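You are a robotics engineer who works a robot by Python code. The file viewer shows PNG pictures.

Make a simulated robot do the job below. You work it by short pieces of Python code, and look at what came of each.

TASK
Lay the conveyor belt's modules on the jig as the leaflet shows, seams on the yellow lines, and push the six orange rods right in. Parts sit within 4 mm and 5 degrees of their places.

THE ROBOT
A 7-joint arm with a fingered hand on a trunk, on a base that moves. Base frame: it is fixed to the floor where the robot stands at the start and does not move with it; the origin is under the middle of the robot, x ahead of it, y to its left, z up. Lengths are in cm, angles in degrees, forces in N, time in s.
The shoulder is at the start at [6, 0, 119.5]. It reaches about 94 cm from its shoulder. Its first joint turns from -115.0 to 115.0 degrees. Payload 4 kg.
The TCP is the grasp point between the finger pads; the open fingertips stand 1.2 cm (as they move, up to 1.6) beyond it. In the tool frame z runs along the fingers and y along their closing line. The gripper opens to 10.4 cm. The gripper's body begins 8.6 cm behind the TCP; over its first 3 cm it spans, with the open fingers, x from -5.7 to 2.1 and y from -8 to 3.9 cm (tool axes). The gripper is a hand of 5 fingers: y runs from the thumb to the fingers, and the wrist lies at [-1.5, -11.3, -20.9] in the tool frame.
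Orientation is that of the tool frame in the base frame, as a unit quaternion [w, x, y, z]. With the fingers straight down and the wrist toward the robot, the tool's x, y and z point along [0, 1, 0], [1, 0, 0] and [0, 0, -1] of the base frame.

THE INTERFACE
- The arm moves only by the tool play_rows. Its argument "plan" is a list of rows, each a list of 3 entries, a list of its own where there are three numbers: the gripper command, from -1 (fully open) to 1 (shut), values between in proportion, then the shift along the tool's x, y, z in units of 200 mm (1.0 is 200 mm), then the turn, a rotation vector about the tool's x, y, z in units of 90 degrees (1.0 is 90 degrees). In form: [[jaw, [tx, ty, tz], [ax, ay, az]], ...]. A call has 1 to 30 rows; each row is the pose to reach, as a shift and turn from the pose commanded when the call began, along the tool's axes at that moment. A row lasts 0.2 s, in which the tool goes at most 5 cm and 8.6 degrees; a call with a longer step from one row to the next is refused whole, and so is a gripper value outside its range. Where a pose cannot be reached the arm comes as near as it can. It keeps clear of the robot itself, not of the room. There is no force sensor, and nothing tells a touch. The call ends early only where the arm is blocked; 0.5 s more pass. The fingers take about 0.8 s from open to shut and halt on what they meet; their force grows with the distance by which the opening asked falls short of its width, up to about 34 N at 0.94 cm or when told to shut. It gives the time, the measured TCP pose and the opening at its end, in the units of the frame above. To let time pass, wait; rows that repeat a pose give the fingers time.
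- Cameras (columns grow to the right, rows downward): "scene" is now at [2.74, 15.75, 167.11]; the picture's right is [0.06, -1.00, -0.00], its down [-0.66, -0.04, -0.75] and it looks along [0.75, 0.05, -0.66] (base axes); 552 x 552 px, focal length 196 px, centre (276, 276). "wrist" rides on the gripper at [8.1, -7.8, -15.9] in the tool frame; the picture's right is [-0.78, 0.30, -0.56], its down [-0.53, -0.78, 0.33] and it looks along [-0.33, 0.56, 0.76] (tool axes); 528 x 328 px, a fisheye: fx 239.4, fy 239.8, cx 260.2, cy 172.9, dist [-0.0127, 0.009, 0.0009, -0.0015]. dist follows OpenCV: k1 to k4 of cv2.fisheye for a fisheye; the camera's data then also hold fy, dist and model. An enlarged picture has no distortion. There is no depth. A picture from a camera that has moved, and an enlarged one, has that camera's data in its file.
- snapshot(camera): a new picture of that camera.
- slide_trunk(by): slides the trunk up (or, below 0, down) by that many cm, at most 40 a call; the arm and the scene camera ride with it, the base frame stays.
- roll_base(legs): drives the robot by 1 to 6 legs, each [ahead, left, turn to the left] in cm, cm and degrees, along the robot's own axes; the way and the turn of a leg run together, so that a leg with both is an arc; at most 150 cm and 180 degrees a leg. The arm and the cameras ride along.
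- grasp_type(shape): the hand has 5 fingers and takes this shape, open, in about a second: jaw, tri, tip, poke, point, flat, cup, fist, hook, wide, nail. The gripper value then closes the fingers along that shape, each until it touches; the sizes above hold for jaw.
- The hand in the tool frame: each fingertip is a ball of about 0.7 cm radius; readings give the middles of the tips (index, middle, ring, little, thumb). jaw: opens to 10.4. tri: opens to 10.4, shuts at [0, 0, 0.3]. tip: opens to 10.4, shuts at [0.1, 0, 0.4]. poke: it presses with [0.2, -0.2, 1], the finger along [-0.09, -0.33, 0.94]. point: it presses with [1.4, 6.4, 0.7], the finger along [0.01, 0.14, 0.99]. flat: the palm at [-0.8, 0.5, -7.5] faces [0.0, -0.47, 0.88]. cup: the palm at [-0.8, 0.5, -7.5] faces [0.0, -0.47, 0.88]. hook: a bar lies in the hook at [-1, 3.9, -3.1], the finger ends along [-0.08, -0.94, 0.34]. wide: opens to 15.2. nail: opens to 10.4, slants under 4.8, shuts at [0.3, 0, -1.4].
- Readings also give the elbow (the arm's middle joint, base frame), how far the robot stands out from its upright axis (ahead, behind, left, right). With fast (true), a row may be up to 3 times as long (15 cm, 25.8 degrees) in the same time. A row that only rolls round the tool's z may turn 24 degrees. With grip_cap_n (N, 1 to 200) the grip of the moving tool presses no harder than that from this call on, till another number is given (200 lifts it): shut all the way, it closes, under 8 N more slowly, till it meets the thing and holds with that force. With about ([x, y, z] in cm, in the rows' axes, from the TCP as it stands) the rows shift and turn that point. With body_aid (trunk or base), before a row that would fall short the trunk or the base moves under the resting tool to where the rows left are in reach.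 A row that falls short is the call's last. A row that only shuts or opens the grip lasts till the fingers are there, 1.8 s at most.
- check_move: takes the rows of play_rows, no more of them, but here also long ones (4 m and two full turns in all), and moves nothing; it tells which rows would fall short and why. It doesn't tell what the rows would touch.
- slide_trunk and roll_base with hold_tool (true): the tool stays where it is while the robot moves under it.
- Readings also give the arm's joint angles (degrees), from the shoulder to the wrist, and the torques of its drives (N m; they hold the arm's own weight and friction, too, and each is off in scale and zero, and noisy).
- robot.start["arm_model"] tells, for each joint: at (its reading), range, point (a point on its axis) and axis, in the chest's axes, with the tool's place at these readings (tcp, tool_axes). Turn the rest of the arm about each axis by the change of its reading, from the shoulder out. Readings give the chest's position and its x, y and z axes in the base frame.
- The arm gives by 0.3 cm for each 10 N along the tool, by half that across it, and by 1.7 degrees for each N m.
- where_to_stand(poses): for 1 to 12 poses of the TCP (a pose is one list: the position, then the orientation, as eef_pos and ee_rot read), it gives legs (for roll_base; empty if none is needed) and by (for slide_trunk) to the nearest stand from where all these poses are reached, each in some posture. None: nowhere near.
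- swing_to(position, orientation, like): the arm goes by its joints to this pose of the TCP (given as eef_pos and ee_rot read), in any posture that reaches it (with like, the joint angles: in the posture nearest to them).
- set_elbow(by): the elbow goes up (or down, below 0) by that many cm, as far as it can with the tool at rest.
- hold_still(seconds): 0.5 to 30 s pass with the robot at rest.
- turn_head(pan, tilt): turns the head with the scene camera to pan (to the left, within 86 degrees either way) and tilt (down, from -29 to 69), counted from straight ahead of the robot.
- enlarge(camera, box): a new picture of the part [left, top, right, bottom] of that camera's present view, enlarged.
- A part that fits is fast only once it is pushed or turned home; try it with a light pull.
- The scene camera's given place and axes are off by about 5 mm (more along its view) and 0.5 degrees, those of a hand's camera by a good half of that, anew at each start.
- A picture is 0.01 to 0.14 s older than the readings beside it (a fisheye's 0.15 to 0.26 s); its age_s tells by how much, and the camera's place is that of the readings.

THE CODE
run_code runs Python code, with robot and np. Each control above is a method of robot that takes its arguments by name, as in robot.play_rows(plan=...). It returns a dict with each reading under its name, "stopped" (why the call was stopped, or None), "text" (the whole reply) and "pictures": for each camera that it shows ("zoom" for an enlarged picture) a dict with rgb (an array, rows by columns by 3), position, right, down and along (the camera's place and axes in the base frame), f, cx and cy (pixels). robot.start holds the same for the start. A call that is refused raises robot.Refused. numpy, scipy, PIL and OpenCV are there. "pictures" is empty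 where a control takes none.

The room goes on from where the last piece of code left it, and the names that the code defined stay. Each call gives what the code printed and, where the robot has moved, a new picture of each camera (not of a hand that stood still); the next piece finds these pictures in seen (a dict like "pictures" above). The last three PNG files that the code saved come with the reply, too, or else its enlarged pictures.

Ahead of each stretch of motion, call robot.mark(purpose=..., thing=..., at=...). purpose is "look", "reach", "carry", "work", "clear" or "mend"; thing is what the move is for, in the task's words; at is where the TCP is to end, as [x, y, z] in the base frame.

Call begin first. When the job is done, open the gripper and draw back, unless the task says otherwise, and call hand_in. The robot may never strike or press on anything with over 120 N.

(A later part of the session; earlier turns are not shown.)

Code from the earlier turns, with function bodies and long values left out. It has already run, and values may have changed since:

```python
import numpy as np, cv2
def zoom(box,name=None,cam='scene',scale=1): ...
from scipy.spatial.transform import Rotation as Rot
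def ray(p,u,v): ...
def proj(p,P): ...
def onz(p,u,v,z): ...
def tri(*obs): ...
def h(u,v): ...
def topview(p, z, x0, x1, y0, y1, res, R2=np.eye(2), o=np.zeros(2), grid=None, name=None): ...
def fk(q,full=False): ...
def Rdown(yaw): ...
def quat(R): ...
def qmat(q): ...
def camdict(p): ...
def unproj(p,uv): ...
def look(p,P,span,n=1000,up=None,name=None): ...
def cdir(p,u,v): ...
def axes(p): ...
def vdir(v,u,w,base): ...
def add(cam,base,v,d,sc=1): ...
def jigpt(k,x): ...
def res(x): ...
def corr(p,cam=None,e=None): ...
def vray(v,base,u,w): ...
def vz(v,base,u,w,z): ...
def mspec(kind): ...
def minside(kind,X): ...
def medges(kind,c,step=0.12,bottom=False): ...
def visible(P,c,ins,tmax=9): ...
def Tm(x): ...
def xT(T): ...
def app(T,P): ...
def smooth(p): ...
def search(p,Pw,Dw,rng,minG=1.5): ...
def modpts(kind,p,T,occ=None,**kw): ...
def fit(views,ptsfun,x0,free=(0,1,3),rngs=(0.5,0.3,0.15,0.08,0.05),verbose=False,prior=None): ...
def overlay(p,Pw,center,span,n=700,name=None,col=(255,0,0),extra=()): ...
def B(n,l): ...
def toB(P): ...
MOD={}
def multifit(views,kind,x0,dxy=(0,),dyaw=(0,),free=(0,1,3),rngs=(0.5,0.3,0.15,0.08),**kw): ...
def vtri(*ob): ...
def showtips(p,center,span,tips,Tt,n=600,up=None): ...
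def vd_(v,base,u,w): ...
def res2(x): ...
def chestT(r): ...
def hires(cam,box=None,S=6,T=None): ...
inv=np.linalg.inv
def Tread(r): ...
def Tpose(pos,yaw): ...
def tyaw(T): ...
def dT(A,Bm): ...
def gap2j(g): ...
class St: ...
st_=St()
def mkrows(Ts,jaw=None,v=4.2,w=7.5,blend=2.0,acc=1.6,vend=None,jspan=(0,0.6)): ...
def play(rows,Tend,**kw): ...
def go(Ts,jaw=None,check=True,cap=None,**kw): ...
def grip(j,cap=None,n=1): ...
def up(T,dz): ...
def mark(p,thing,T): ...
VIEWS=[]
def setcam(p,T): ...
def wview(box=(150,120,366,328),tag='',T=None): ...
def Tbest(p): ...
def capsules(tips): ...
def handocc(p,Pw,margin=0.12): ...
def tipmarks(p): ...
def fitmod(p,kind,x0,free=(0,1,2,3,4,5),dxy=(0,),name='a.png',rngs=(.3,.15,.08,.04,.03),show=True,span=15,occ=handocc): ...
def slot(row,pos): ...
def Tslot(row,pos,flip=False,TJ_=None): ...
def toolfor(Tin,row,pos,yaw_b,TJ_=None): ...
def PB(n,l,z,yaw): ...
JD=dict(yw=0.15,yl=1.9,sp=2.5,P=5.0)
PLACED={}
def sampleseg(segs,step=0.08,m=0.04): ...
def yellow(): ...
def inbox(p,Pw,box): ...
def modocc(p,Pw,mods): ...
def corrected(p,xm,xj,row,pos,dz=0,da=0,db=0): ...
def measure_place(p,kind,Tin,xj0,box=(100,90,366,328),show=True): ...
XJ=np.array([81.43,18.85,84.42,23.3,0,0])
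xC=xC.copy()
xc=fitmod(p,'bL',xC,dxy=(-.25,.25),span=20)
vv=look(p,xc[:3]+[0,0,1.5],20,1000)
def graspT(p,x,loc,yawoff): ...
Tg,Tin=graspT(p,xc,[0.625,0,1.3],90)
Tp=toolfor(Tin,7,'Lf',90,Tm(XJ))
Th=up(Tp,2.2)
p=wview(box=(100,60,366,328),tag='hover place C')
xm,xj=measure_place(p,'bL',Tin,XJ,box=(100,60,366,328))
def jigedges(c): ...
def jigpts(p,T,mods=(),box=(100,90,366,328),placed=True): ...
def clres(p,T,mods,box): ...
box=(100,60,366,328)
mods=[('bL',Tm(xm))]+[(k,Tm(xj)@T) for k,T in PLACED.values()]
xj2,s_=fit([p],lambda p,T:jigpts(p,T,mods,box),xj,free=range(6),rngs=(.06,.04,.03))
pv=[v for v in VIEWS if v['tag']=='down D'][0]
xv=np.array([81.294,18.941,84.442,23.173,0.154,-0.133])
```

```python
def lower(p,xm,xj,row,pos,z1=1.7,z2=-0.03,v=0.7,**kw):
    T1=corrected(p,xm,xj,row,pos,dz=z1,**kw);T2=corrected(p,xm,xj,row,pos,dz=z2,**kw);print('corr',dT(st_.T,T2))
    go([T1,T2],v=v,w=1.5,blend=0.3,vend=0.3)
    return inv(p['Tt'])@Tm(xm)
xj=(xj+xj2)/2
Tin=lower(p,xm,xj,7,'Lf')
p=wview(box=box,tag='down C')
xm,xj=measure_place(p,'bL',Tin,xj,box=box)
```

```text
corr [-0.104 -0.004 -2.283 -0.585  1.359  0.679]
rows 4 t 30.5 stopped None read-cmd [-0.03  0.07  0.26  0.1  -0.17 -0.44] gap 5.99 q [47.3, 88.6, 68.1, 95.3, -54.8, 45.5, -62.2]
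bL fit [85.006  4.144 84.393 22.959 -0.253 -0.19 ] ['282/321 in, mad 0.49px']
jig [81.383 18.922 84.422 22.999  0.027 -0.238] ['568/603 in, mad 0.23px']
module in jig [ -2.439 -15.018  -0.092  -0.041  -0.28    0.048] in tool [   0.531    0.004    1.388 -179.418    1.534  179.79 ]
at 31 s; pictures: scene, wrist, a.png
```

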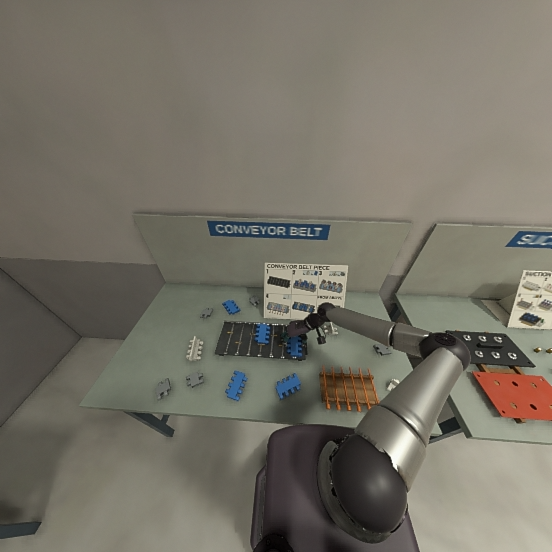

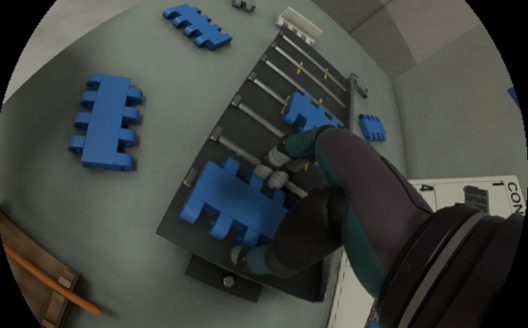

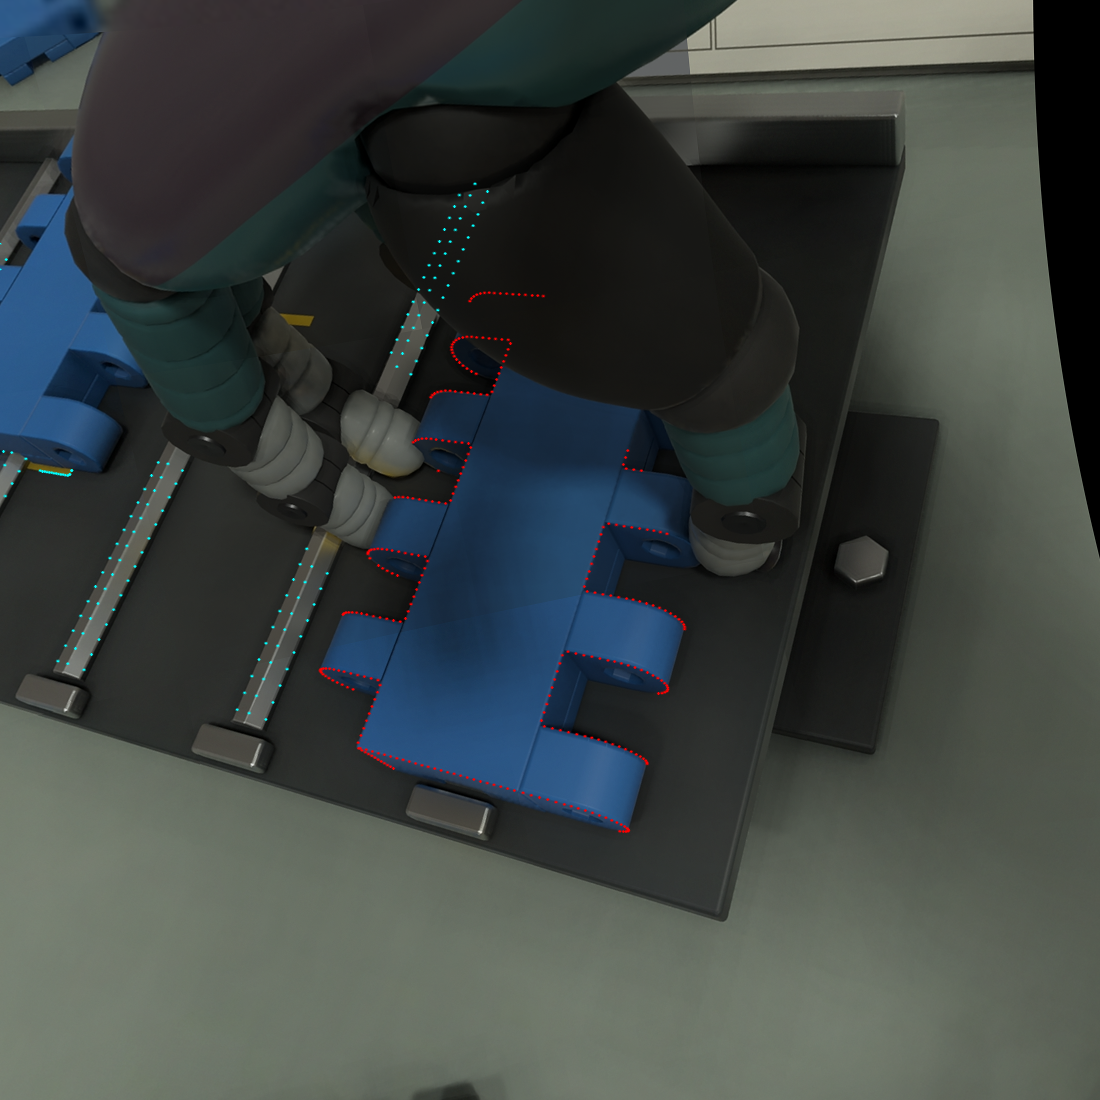

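```python
def capsules(tips):
    t=tips[4];g=-t[1];j=t+[0.05,-0.1+(5.9-g)*-0.12,-2.2]
    C=[(t+[0,0,-.1],j,1.05),(j,np.array([0.1,-(2.9+g*.42),-5.2]),1.3),(np.array([0.1,-(2.7+g*.42),-5.8]),np.array([0,-3.4,-9.5]),2.1)]
    for k in(0,1):
        f=tips[k];C+=[(f,f+[0,0.35+(5.9-f[1])*.17,-2.0],0.9),(f+[0,0.35+(5.9-f[1])*.17,-2.0],np.array([f[0],3.3+f[1]*.45,-4.5]),1.05),(np.array([f[0],3.3+f[1]*.45,-4.5]),np.array([f[0],2.6,-8.6]),1.3)]
    C+=[(np.array([0,2,-9.]),np.array([-0.5,-4,-12.]),2.6)]
    return C
PLACED[(7,'Lf')]=('bL',Tm([-2.47,-15.03,0,0]))
XJ=np.array([81.37,18.91,84.38,23.18,0,0])
mark('clear','long blue module',up(st_.T,4))
grip(gap2j(7.15))
kind,xB=MOD['B'];xB=xB.copy();xB[2]=ZT=79.97
Tg=Tpose(app(Tm(xB),[-1.875,0,1.3]),xB[3]+90);Th=up(Tg,4.5)
mark('reach','long blue module',Tg)
go([up(st_.T,4.5),PB(68,-27,90.5,42),Th],jaw=gap2j(7.7),blend=3,jspan=(0.25,0.6))
p=wview(box=(150,140,366,328),tag='hover B')
xb=fitmod(p,'bL',xB,dxy=(-.25,.25),span=20)
print('in tool',xT(inv(p['Tt'])@Tm(xb)),p['tips'])
```

```text
rows 1 t 31.7 stopped None read-cmd [ 0.08 -0.06 -0.05  0.1  -0.17 -0.44] gap 7.23 q [47.4, 88.8, 68.1, 95.3, -54.8, 45.4, -62.4]
tips [[0.95, 4.23, 0.45], [-0.94, 4.26, 0.37], [-2.45, -0.43, -6.59], [-3.61, -0.6, -7.14], [0.08, -4.46, 0.26]]
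rows 12 t 34.7 stopped None read-cmd [-0.03  0.26  0.1  -0.07  0.15  0.13] gap 7.72 q [-8.3, 52.4, 11.8, 142.4, 0.1, -50.1, -15.6]
bL fit [ 70.046   0.024  79.869 -38.715   0.082  -0.127] ['272/289 in, mad 0.52px']
in tool [  -1.795   -0.189    5.949 -179.46    -0.013 -179.981] [[ 0.83  4.5   0.36]
 [-0.92  4.53  0.33]
 [-2.52 -0.69 -5.52]
 [-3.6  -0.82 -6.11]
 [-0.03 -4.61  0.21]]
at 35 s; pictures: scene, wrist, a.png
```

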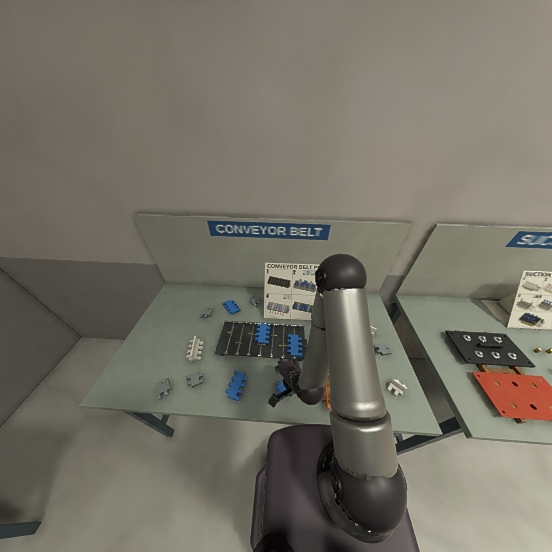

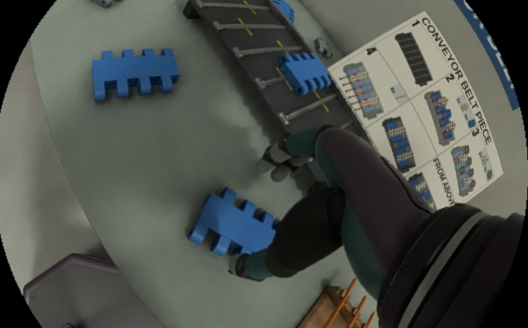

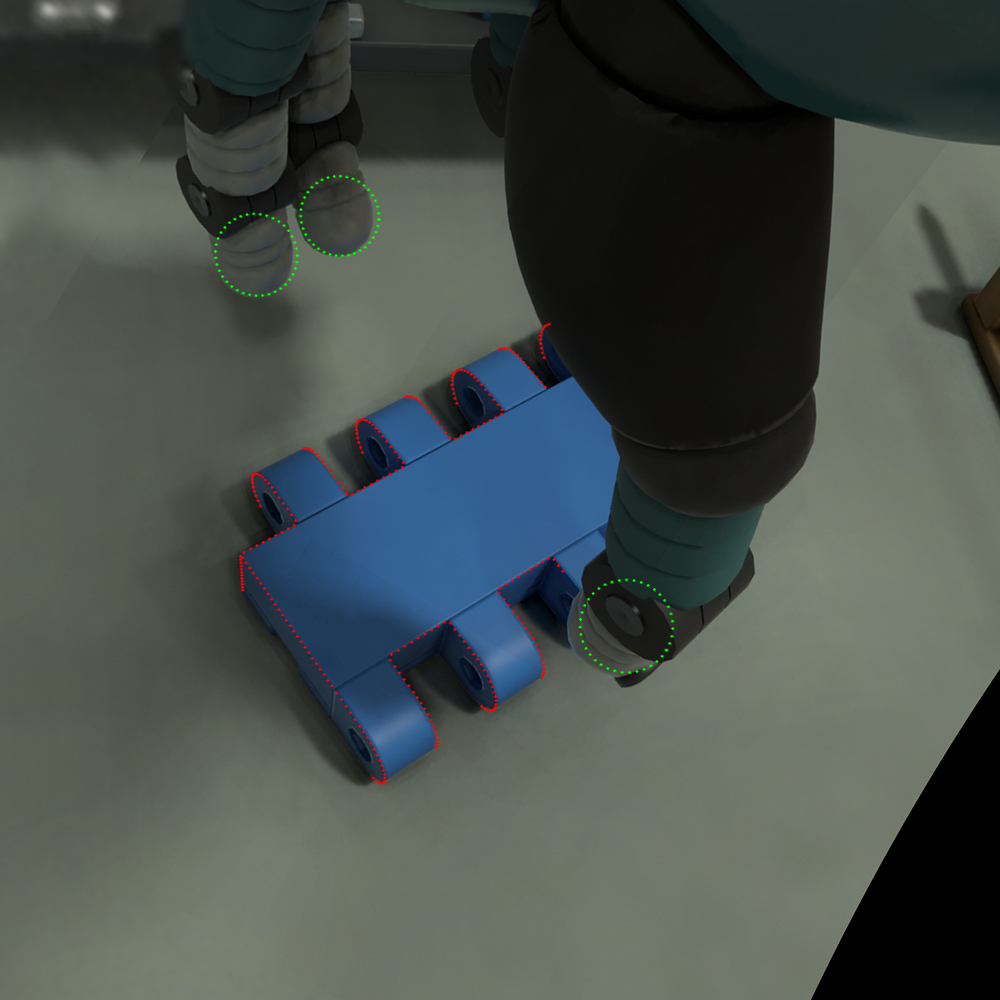

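```python
Tg,Tin=graspT(p,xb,[-1.875,0,1.35],90);print(dT(st_.T,Tg))
go(Tg,v=2.0)
r=grip(1,cap=14)
Tp=toolfor(Tin,5,'Lf',90,Tm(XJ));Th=up(Tp,2.7)
mark('carry','long blue module',Tp)
r=go([up(st_.T,9),PB(71,-24,91.5,62),up(Th,2.5),Th],blend=3)
p=wview(box=box,tag='hover place B')
xm,xj=measure_place(p,'bL',Tin,XJ,box=box);print(p['tips'])
```

```text
[-0.184 -0.093 -4.601  0.     0.    -0.476]
rows 4 t 36.8 stopped None read-cmd [-0.1   0.05  0.05 -0.18  0.18 -0.01] gap 7.73 q [-8.9, 63.9, 10.1, 138.0, -1.3, -57.1, -16.0]
rows 1 t 38.3 stopped None read-cmd [-0.11  0.02  0.07 -0.18  0.18 -0.23] gap 6.24 q [-8.9, 63.8, 10.1, 138.0, -1.3, -57.0, -16.0]
tips [[0.91, 3.76, 0.39], [-1.0, 3.88, 0.39], [-2.54, -0.71, -5.76], [-3.76, -0.76, -6.42], [0.03, -3.85, 0.27]]
rows 14 t 41.7 stopped None read-cmd [ 0.17 -0.03  0.14  0.02 -0.11  0.  ] gap 6.02 q [35.9, 82.8, 67.2, 101.1, -59.5, 35.2, -44.5]
bL fit [80.939 13.436 86.837 23.538  2.973  1.45 ] ['129/209 in, mad 0.43px']
jig [81.341 18.875 84.542 23.215 -0.215 -0.328] ['304/317 in, mad 0.26px']
module in jig [-2.505 -4.853  2.277  0.341  3.186  1.78 ] in tool [  -1.747    0.187    1.667  179.642   -3.086 -178.526]
[[ 0.92  3.73  0.41]
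 [-0.84  3.65  0.47]
 [-2.53 -0.48 -6.49]
 [-3.7  -0.68 -6.94]
 [ 0.03 -3.85  0.27]]
at 42 s; pictures: scene, wrist, a.png
```

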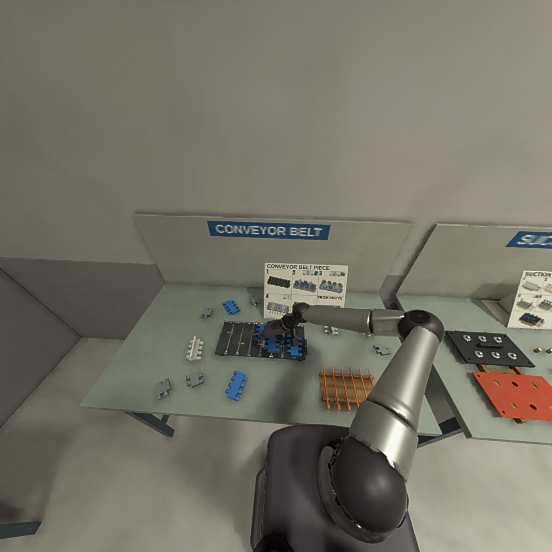

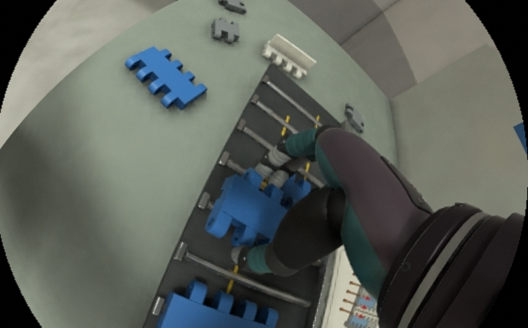

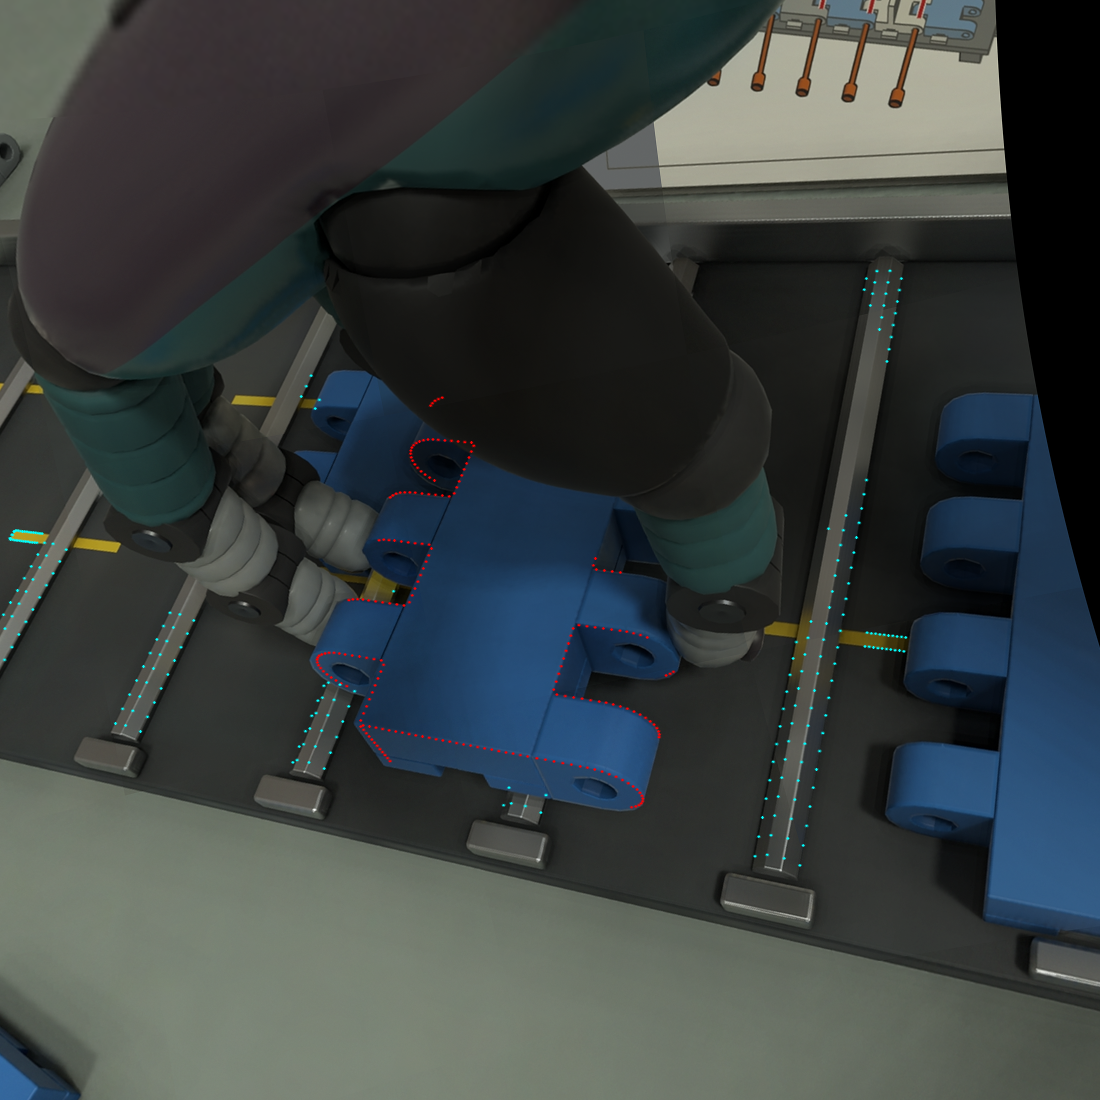

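```python
def score(st): 
    a,b=st[0].split(' ')[0].split('/');return int(a)/max(int(b),1)
def fitheld(p,kind,Tin,ry=(-8,-4,0,4,8),rx=(0,),rngs=(.25,.15,.08,.04,.03),**kw):
    best=None
    for a in ry:
      for b in rx:
        Rr=np.eye(4);Rr[:3,:3]=Rot.from_euler('yx',[a,b],degrees=True).as_matrix();C=np.eye(4);C[2,3]=0.35
        x0=xT(p['Tt']@C@Rr@inv(C)@Tin)
        x_,st=fit([p],lambda p,T:modpts(kind,p,T,occ=handocc,**kw),x0,free=range(6),rngs=rngs)
        if best is None or score(st)>best[0]: best=(score(st),x_,st)
    print(kind,'held',best[1],best[2]);return best[1]
def scenepts(p,T,held,box,use_placed=True):
    mods=list(held)+[(k,T@Tp_) for k,Tp_ in PLACED.values()]
    P,D=jigpts(p,T,mods,box);Ps=[P];Ds=[D]
    if use_placed:
        for key,(k,Tp_) in PLACED.items():
            Pm,Dm=placedpts(p,key,T@Tp_,T,held,box,step=0.25)
            Ps.append(app(Tp_,Pm));Ds.append(Dm@Tp_[:3,:3].T)
    return np.vstack(Ps),np.vstack(Ds)
def placedpts(p,key,Tw,Tj,held,box,step=0.12):
    k=PLACED[key][0]
    if p['cam']=='wrist' and np.linalg.norm(Tw[:3,3]-p['position'])>34: return np.zeros((0,3)),np.zeros((0,3))
    Pm,Dm=modpts(k,p,Tw,step=step);Pw=app(Tw,Pm);ok=handocc(p,Pw,0.2)
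    if p['cam']=='wrist': ok&=inbox(p,Pw,box)
    Pm,Dm,Pw=Pm[ok],Dm[ok],Pw[ok]
    ok=modocc(p,Pw,list(held)+[(k2,Tj@T2) for key2,(k2,T2) in PLACED.items() if key2!=key])
    return Pm[ok],Dm[ok]
def fitplaced(p,key,Tj,held,box,free=(0,1,3),rngs=(.08,.05,.03)):
    # fit in the jig's frame
    q=dict(p);Ti=inv(Tj);q['position']=app(Ti,p['position'])
    for k in('right','down','along'): q[k]=Ti[:3,:3]@p[k]
    if 'Tt' in p: q['Tt']=Ti@p['Tt']
    h2=[(k,Ti@T) for k,T in held]
    if len(placedpts(q,key,PLACED[key][1],np.eye(4),h2,box)[0])<40: return None,None
    return fit([q],lambda q,T:placedpts(q,key,T,np.eye(4),h2,box),xT(PLACED[key][1]),free=free,rngs=rngs)
def fitjig(p,held,xj0,box):
    xj,s_=fit([p],lambda p,T:scenepts(p,T,held,box),xj0,free=(0,1,2,3),rngs=(.25,.14))
    xj,s_=fit([p],lambda p,T:scenepts(p,T,held,box),xj,free=range(6),rngs=(.1,.06,.04,.03));print('jig',xj,s_);return xj
def measure_place(p,kind,Tin,xj0,box=(100,60,366,328),show=True,ry=(-4,0,4),rx=(0,),each=True):
    xm=fitheld(p,kind,Tin,ry,rx);held=[(kind,Tm(xm))]
    xj=fitjig(p,held,xj0,box)
    print('module in jig',xT(inv(Tm(xj))@Tm(xm)),'in tool',xT(inv(p['Tt'])@Tm(xm)))
    if each:
        for key in PLACED:
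            x_,s_=fitplaced(p,key,Tm(xj),held,box)
            if x_ is not None: print('  ',key,(x_[:4]-np.r_[slot(*key),0]).round(2),s_)
    if show: overlay(p,app(Tm(xm),modpts(kind,p,Tm(xm),occ=handocc)[0]),xm[:3],22,1100,'a.png',extra=[(app(Tm(xj),scenepts(p,Tm(xj),held,box)[0]),(0,255,255))])
    return xm,xj
xm,xj=measure_place(p,'bL',Tin,XJ,box=box,ry=(-12,-9,-6,-3))
```

```text
bL held [80.791 13.27  87.039 23.87   5.134  1.894] ['197/221 in, mad 0.45px']
jig [81.337 18.872 84.543 23.193 -0.272 -0.319] ['394/433 in, mad 0.41px']
module in jig [-2.696 -4.948  2.481  0.708  5.402  2.218] in tool [  -1.546    0.093    1.464  179.309   -5.246 -178.081]
   (4, 'Lb') [-0.05 -0.09  0.   -0.17] ['31/47 in, mad 0.10px']
   (7, 'Lf') [ 0.02 -0.05  0.   -0.11] ['203/227 in, mad 0.50px']
at 42 s; pictures: a.png
```

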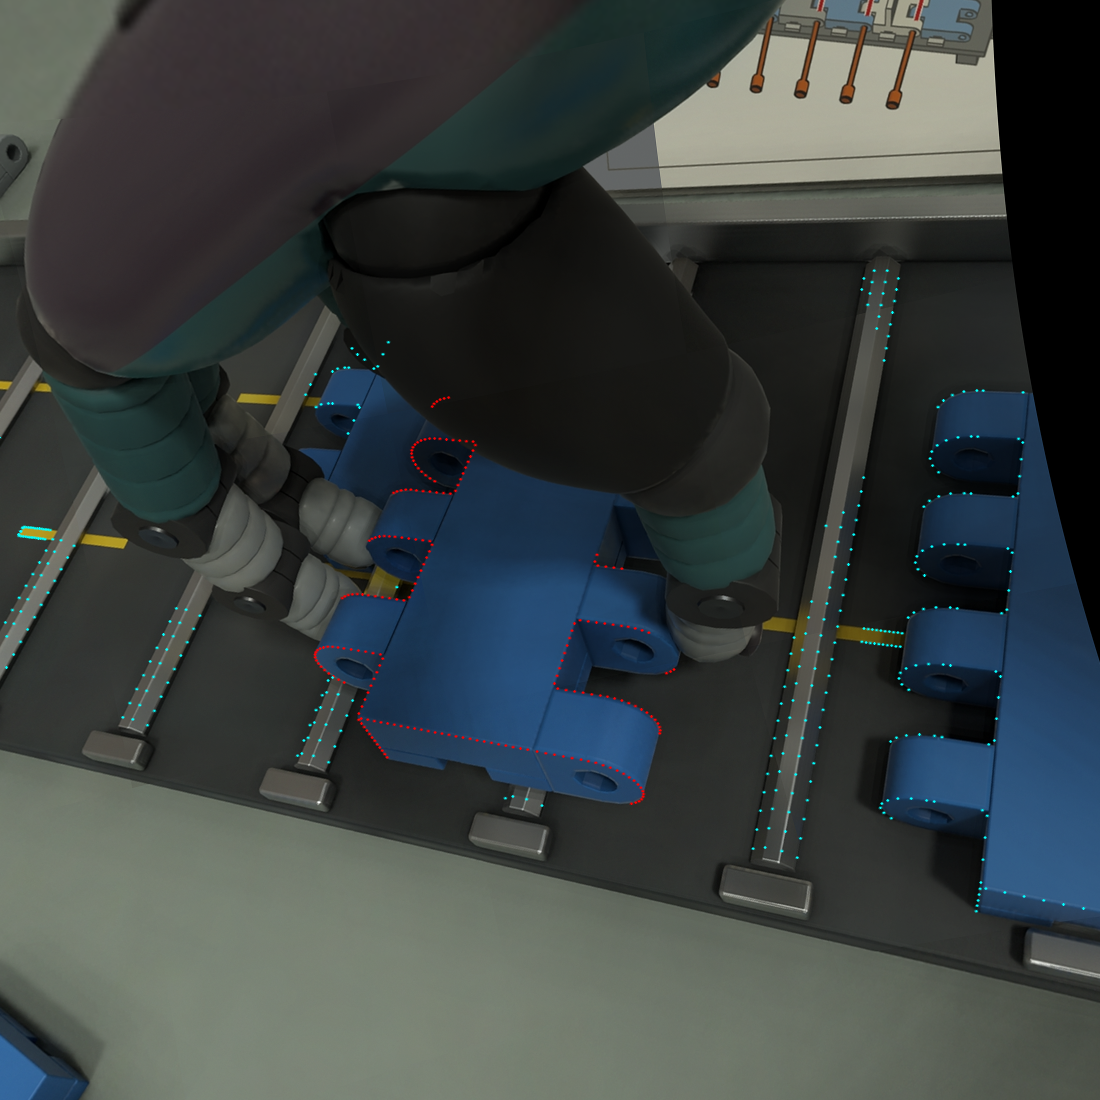

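```python
Tin=inv(p['Tt'])@Tm(xm)
T1=corrected(p,xm,xj,5,'Lf',dz=1.85);print(dT(st_.T,T1))
go(T1,v=0.7,w=2.0,vend=0.3)
p=wview(box=box,tag='hover place B2')
xm,xj=measure_place(p,'bL',Tin,xj,box=box,ry=(-2,0,2))
```

```text
[ 0.055  0.039 -0.781  0.128 -5.839 -0.581]
rows 4 t 43.0 stopped None read-cmd [ 0.03  0.12  0.1  -0.01  0.13  0.04] gap 6.02 q [33.5, 78.0, 62.3, 104.7, -65.8, 27.3, -37.9]
bL held [80.915 13.369 86.384 23.202 -0.005 -0.327] ['203/221 in, mad 0.39px']
jig [81.265 18.922 84.483 23.165 -0.321 -0.319] ['431/476 in, mad 0.39px']
module in jig [-2.495 -4.979  1.887  0.038  0.317 -0.008] in tool [  -1.544    0.089    1.463  179.34    -5.281 -178.154]
   (4, 'Lb') [-0.05 -0.1   0.   -0.3 ] ['34/44 in, mad 0.15px']
   (7, 'Lf') [ 0.03 -0.06  0.    0.13] ['219/230 in, mad 0.36px']
at 43 s; pictures: scene, wrist, a.png
```

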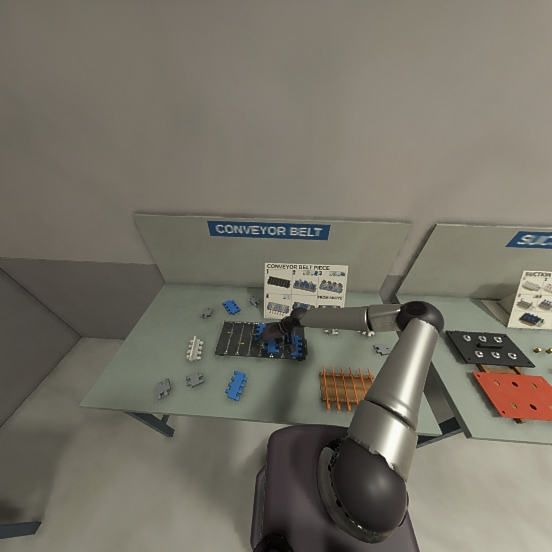

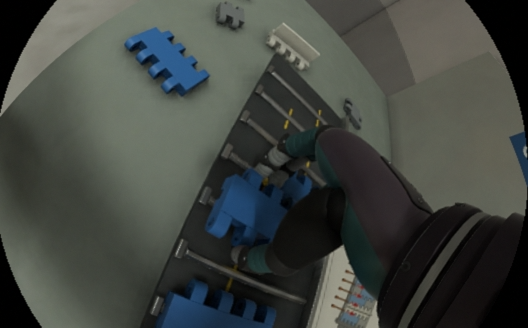

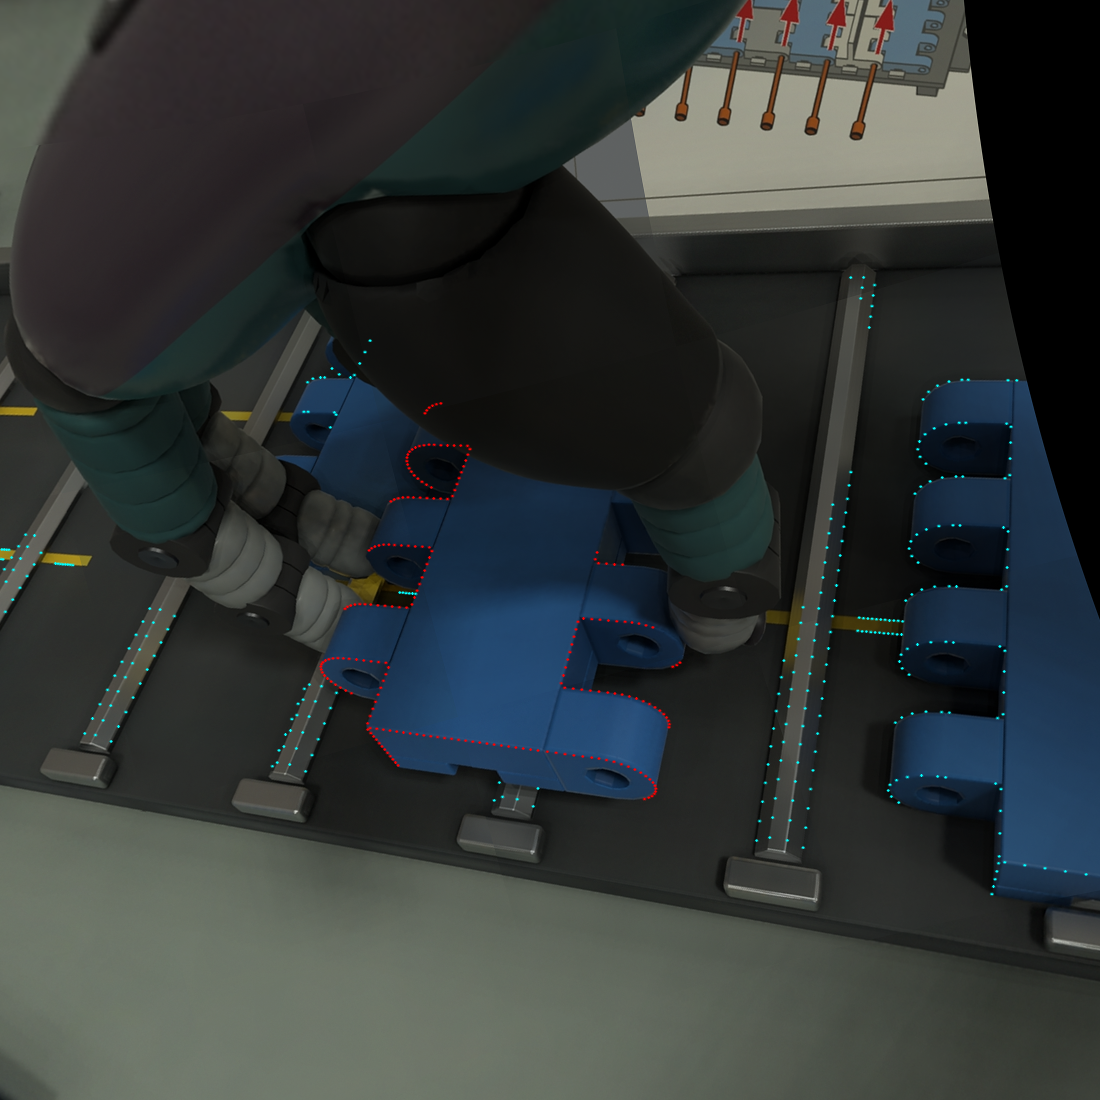

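```python
Tin=lower(p,xm,xj,5,'Lf',z1=1.6,z2=0.0,da=-0.02,db=-0.02)
p=wview(box=box,tag='down B')
xm,xj=measure_place(p,'bL',Tin,xj,box=box,ry=(-2,0,2))
```

```text
corr [ 0.004 -0.055 -1.896  0.132 -0.288 -0.036]
rows 3 t 44.1 stopped None read-cmd [ 0.16 -0.02  0.3   0.26  0.15  0.1 ] gap 6.02 q [32.9, 79.4, 60.6, 104.2, -67.6, 25.4, -37.7]
bL held [80.98  13.249 84.577 23.407  0.164  0.135] ['189/219 in, mad 0.33px']
jig [81.343 18.854 84.506 23.226  0.168 -0.026] ['395/436 in, mad 0.38px']
module in jig [-2.544 -5.008  0.061  0.181 -0.004  0.16 ] in tool [  -1.527    0.088    1.482  179.134   -5.849 -177.937]
   (7, 'Lf') [ 0.03 -0.06  0.    0.12] ['209/220 in, mad 0.43px']
at 44 s; pictures: scene, wrist, a.png
```

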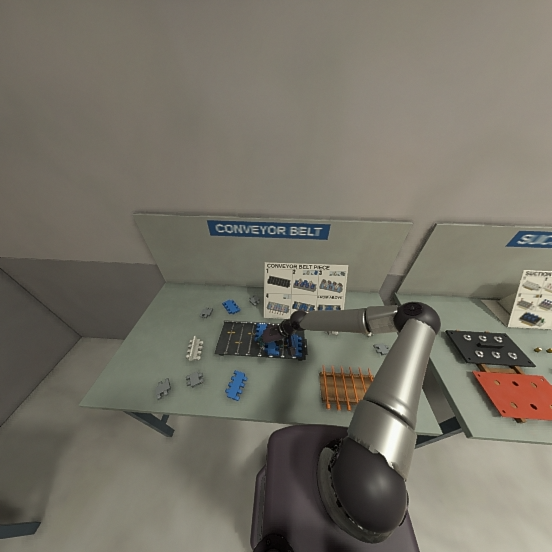

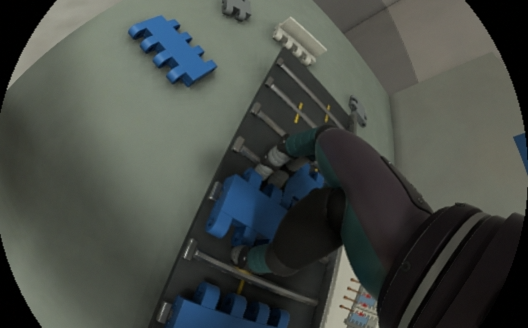

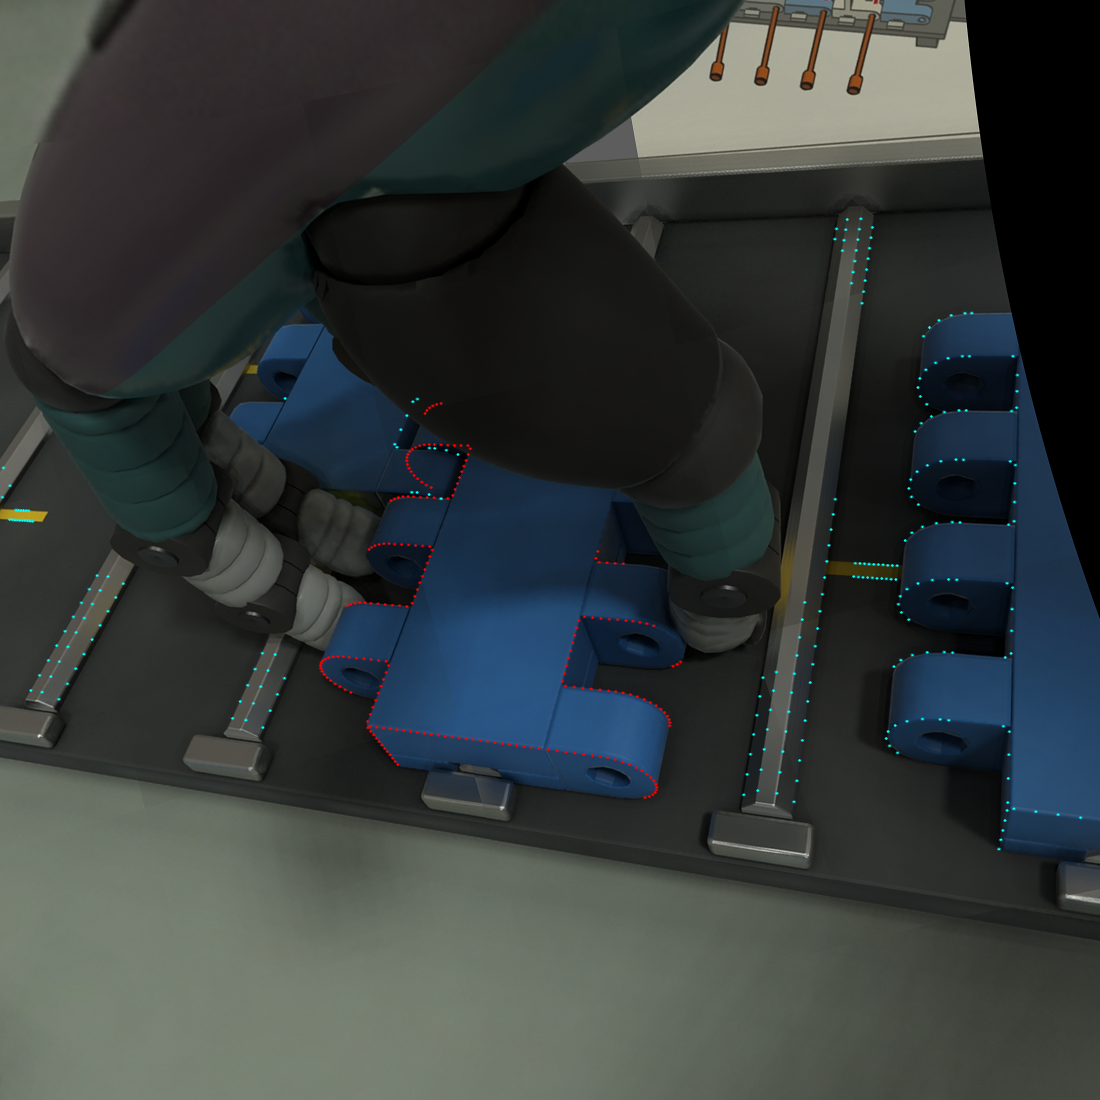

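```python
PLACED[(5,'Lf')]=('bL',Tm([-2.54,-5.02,0,0.1]));PLACED[(7,'Lf')]=('bL',Tm([-2.47,-15.05,0,0]));PLACED[(4,'Lb')]=('bL',Tm([2.48,-0.05,0,0.1]))
XJ=np.array([81.34,18.89,84.43,23.2,0,0])
mark('clear','long blue module',up(st_.T,4))
grip(gap2j(7.15))
kind,xA=MOD['A'];xA=xA.copy();xA[2]=ZT=79.95;xA[:2]+=B(-0.1,-0.1)
Tg=Tpose(app(Tm(xA),[-1.875,0,1.3]),xA[3]+90);Th=up(Tg,4.5)
mark('reach','long blue module',Tg)
go([up(st_.T,4.5),PB(66,-9.5,90,79),Th],jaw=gap2j(7.7),blend=3,jspan=(0.25,0.6))
p=wview(box=(150,140,366,328),tag='hover A')
xa=fitmod(p,'bL',xA,dxy=(-.25,.25),span=20)
print('in tool',xT(inv(p['Tt'])@Tm(xa)),p['tips'])
```

```text
rows 1 t 45.3 stopped None read-cmd [0.16 0.01 0.29 0.26 0.15 0.1 ] gap 7.23 q [32.9, 79.4, 60.7, 104.2, -67.7, 25.4, -37.6]
tips [[0.81, 4.2, 0.41], [-0.79, 4.33, 0.34], [-2.49, -0.7, -6.51], [-3.71, -0.63, -7.11], [0.05, -4.31, 0.22]]
rows 9 t 47.7 stopped None read-cmd [ 0.09  0.12  0.05 -0.12  0.1  -0.04] gap 7.89 q [-31.3, 51.0, 12.3, 121.1, -32.8, -24.6, -5.6]
bL fit [60.347 18.933 79.756  9.282 -0.579 -0.744] ['291/307 in, mad 0.32px']
in tool [  -1.49     0.209    6.015 -179.525    0.702  179.362] [[ 0.82  4.46  0.37]
 [-0.94  4.5   0.36]
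 [-2.56 -0.73 -5.51]
 [-3.62 -0.78 -6.14]
 [-0.06 -4.61  0.32]]
at 48 s; pictures: scene, wrist, a.png
```

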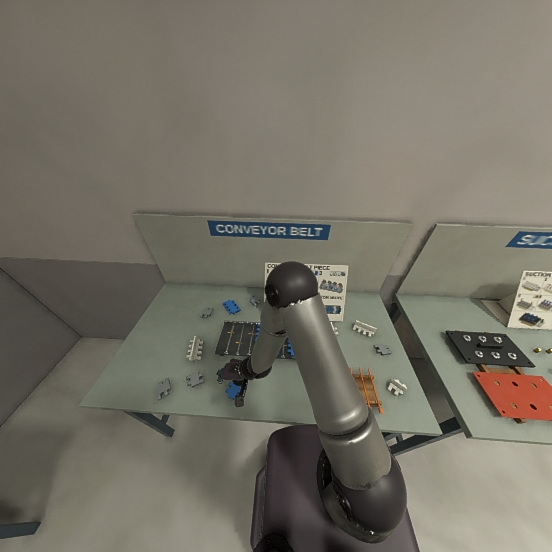

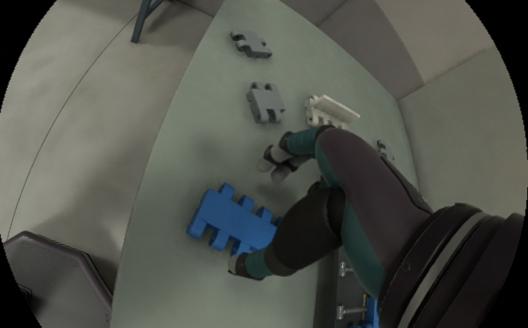

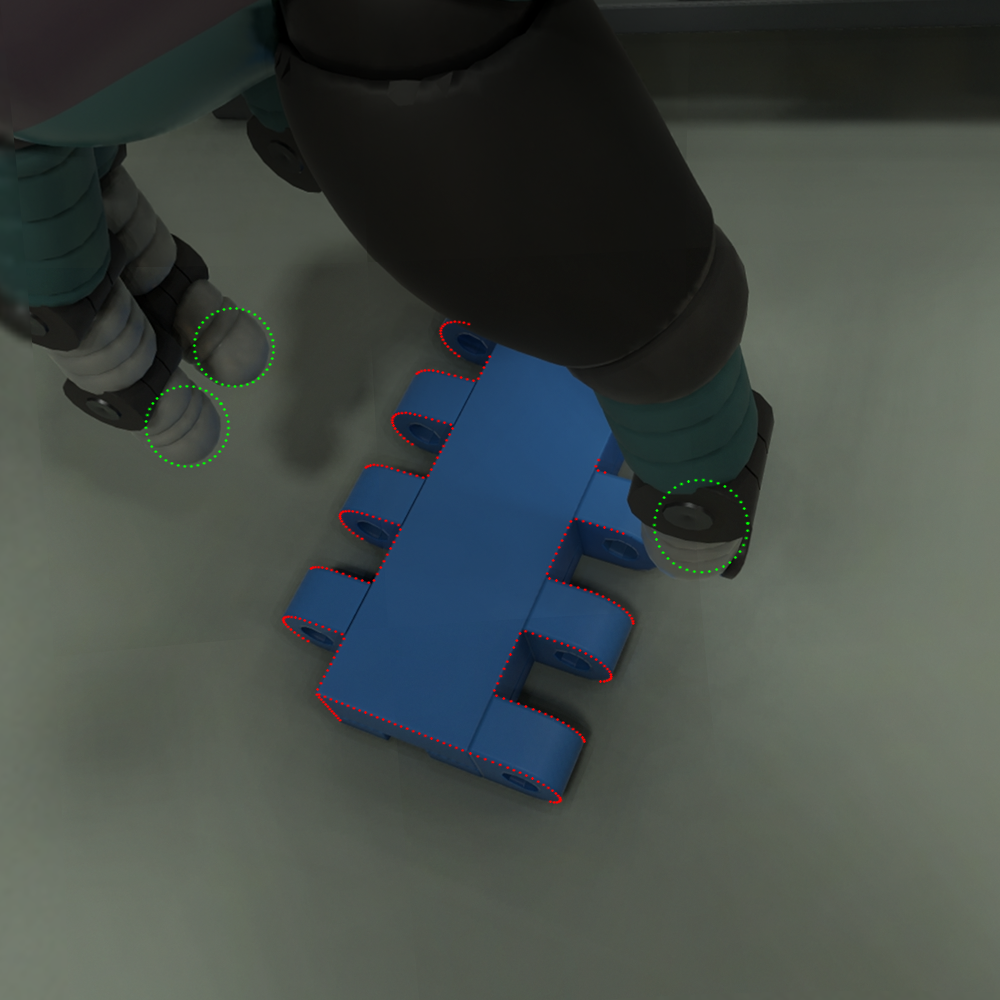

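```python
Tg,Tin=graspT(p,xa,[-1.875,0,1.38],90);print(dT(st_.T,Tg))
go(Tg,v=2.0)
r=grip(1,cap=14)
Tin=Tm([-1.65,0.09,1.46,179.5,-4.5,-178.7])
Tp=toolfor(Tin,3,'Lf',90,Tm(XJ));Th=up(Tp,2.4)
mark('carry','long blue module',Tp)
r=go([up(st_.T,9.5),up(Th,3),Th],blend=3)
p=wview(box=box,tag='hover place A')
xm,xj=measure_place(p,'bL',Tin,XJ,box=box);print(p['tips'])
```

```text
[-0.429  0.143 -4.639  0.     0.    -0.492]
rows 4 t 49.0 stopped None read-cmd [ 0.04  0.14  0.11 -0.13  0.22 -0.01] gap 7.88 q [-34.6, 59.3, 9.3, 117.7, -29.2, -29.8, -8.6]
rows 1 t 50.6 stopped None read-cmd [ 0.08  0.13  0.1  -0.25  0.21 -0.01] gap 6.03 q [-34.6, 59.3, 9.3, 117.6, -29.2, -29.7, -8.6]
tips [[0.83, 3.47, 0.44], [-0.91, 3.58, 0.42], [-2.56, -0.7, -6.09], [-3.53, -0.81, -6.7], [-0.02, -4.04, 0.28]]
rows 10 t 53.1 stopped None read-cmd [ 0.25 -0.03  0.01 -0.04  0.31 -0.36] gap 6.0 q [17.2, 75.9, 59.6, 97.7, -64.0, 23.5, -28.1]
bL held [77.529 22.538 86.637 23.015 -0.244  0.227] ['118/199 in, mad 0.38px']
jig [81.311 18.905 84.166 23.044 -0.066 -0.066] ['261/334 in, mad 0.56px']
module in jig [-2.055  4.821  2.478 -0.029 -0.177  0.293] in tool [  -1.968    0.023    1.676  179.34    -3.95  -178.543]
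   (4, 'Lb') [-0.01 -0.05  0.    0.11] ['185/198 in, mad 0.33px']
   (5, 'Lf') [-0.04 -0.07  0.    0.2 ] ['192/210 in, mad 0.41px']
[[ 0.83  3.47  0.44]
 [-0.84  3.46  0.4 ]
 [-2.48 -0.54 -6.47]
 [-3.68 -0.49 -6.99]
 [-0.02 -4.04  0.28]]
at 53 s; pictures: scene, wrist, a.png
```

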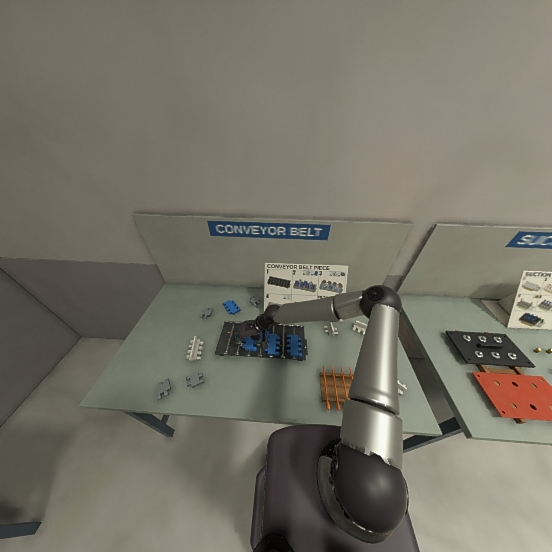

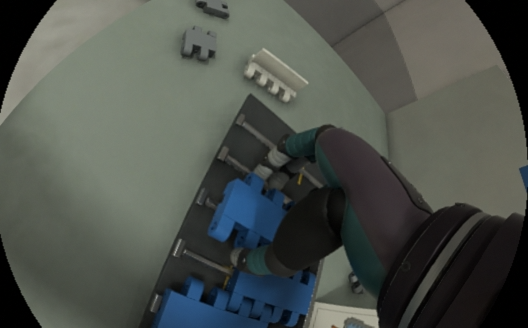

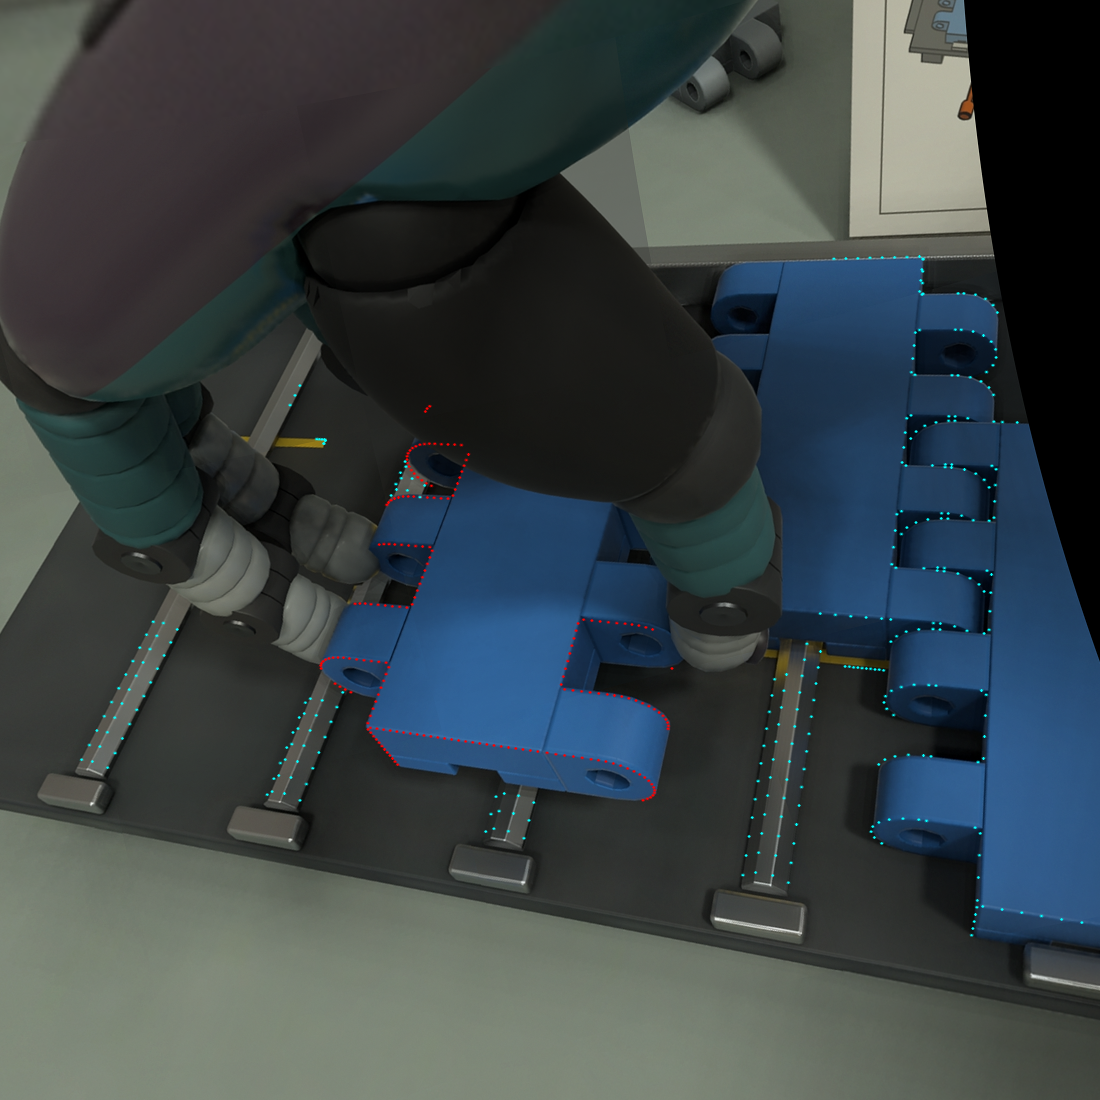

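```python
def fitheld(p,kind,Tin,ry=(-8,-4,0,4,8),rx=(0,),rngs=(.25,.15,.08,.04,.03),good=0.84,**kw):
    best=None;f=lambda p,T:modpts(kind,p,T,occ=handocc,**kw)
    def tryit(x0,rngs):
        nonlocal best
        x_,st=fit([p],f,x0,free=range(6),rngs=rngs)
        if best is None or score(st)>best[0]: best=(score(st),x_,st)
    for a in ry:
      for b in rx:
        Rr=np.eye(4);Rr[:3,:3]=Rot.from_euler('yx',[a,b],degrees=True).as_matrix();C=np.eye(4);C[2,3]=0.35
        tryit(xT(p['Tt']@C@Rr@inv(C)@Tin),rngs)
    rg=np.random.default_rng(0)
    for k in range(30):
        if best[0]>good and k>=4: break
        x0=best[1].copy();d=x0[:3]-p['position'];d/=np.linalg.norm(d)
        x0[:3]+=d*rg.normal(0,.25)+rg.normal(0,.04,3);x0[3:]+=rg.normal(0,1,3)*[.7,1.5,1.5]
        tryit(x0,(.12,.08,.04,.03))
    print(kind,'held',best[1],best[2]);return best[1]
xm,xj=measure_place(p,'bL',inv(p['Tt'])@Tm(xm),xj,box=box,ry=(-2,0,2),rx=(-2,0))
overlay(p,app(Tm(xm),modpts('bL',p,Tm(xm),occ=handocc)[0]),app(Tm(xm),[-2,0,1]),10,1100,'b.png');
```

```text
bL held [77.523 22.391 86.852 22.686 -0.726 -0.827] ['183/202 in, mad 0.37px']
jig [81.311 18.905 84.166 23.047 -0.073 -0.066] ['262/333 in, mad 0.56px']
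module in jig [-2.117  4.688  2.694 -0.361 -0.653 -0.761] in tool [  -1.923   -0.115    1.46   179.68    -3.474 -179.621]
   (4, 'Lb') [-0.01 -0.05  0.    0.12] ['186/198 in, mad 0.33px']
   (5, 'Lf') [-0.04 -0.07  0.    0.2 ] ['193/210 in, mad 0.40px']
at 53 s; pictures: a.png, b.png
```

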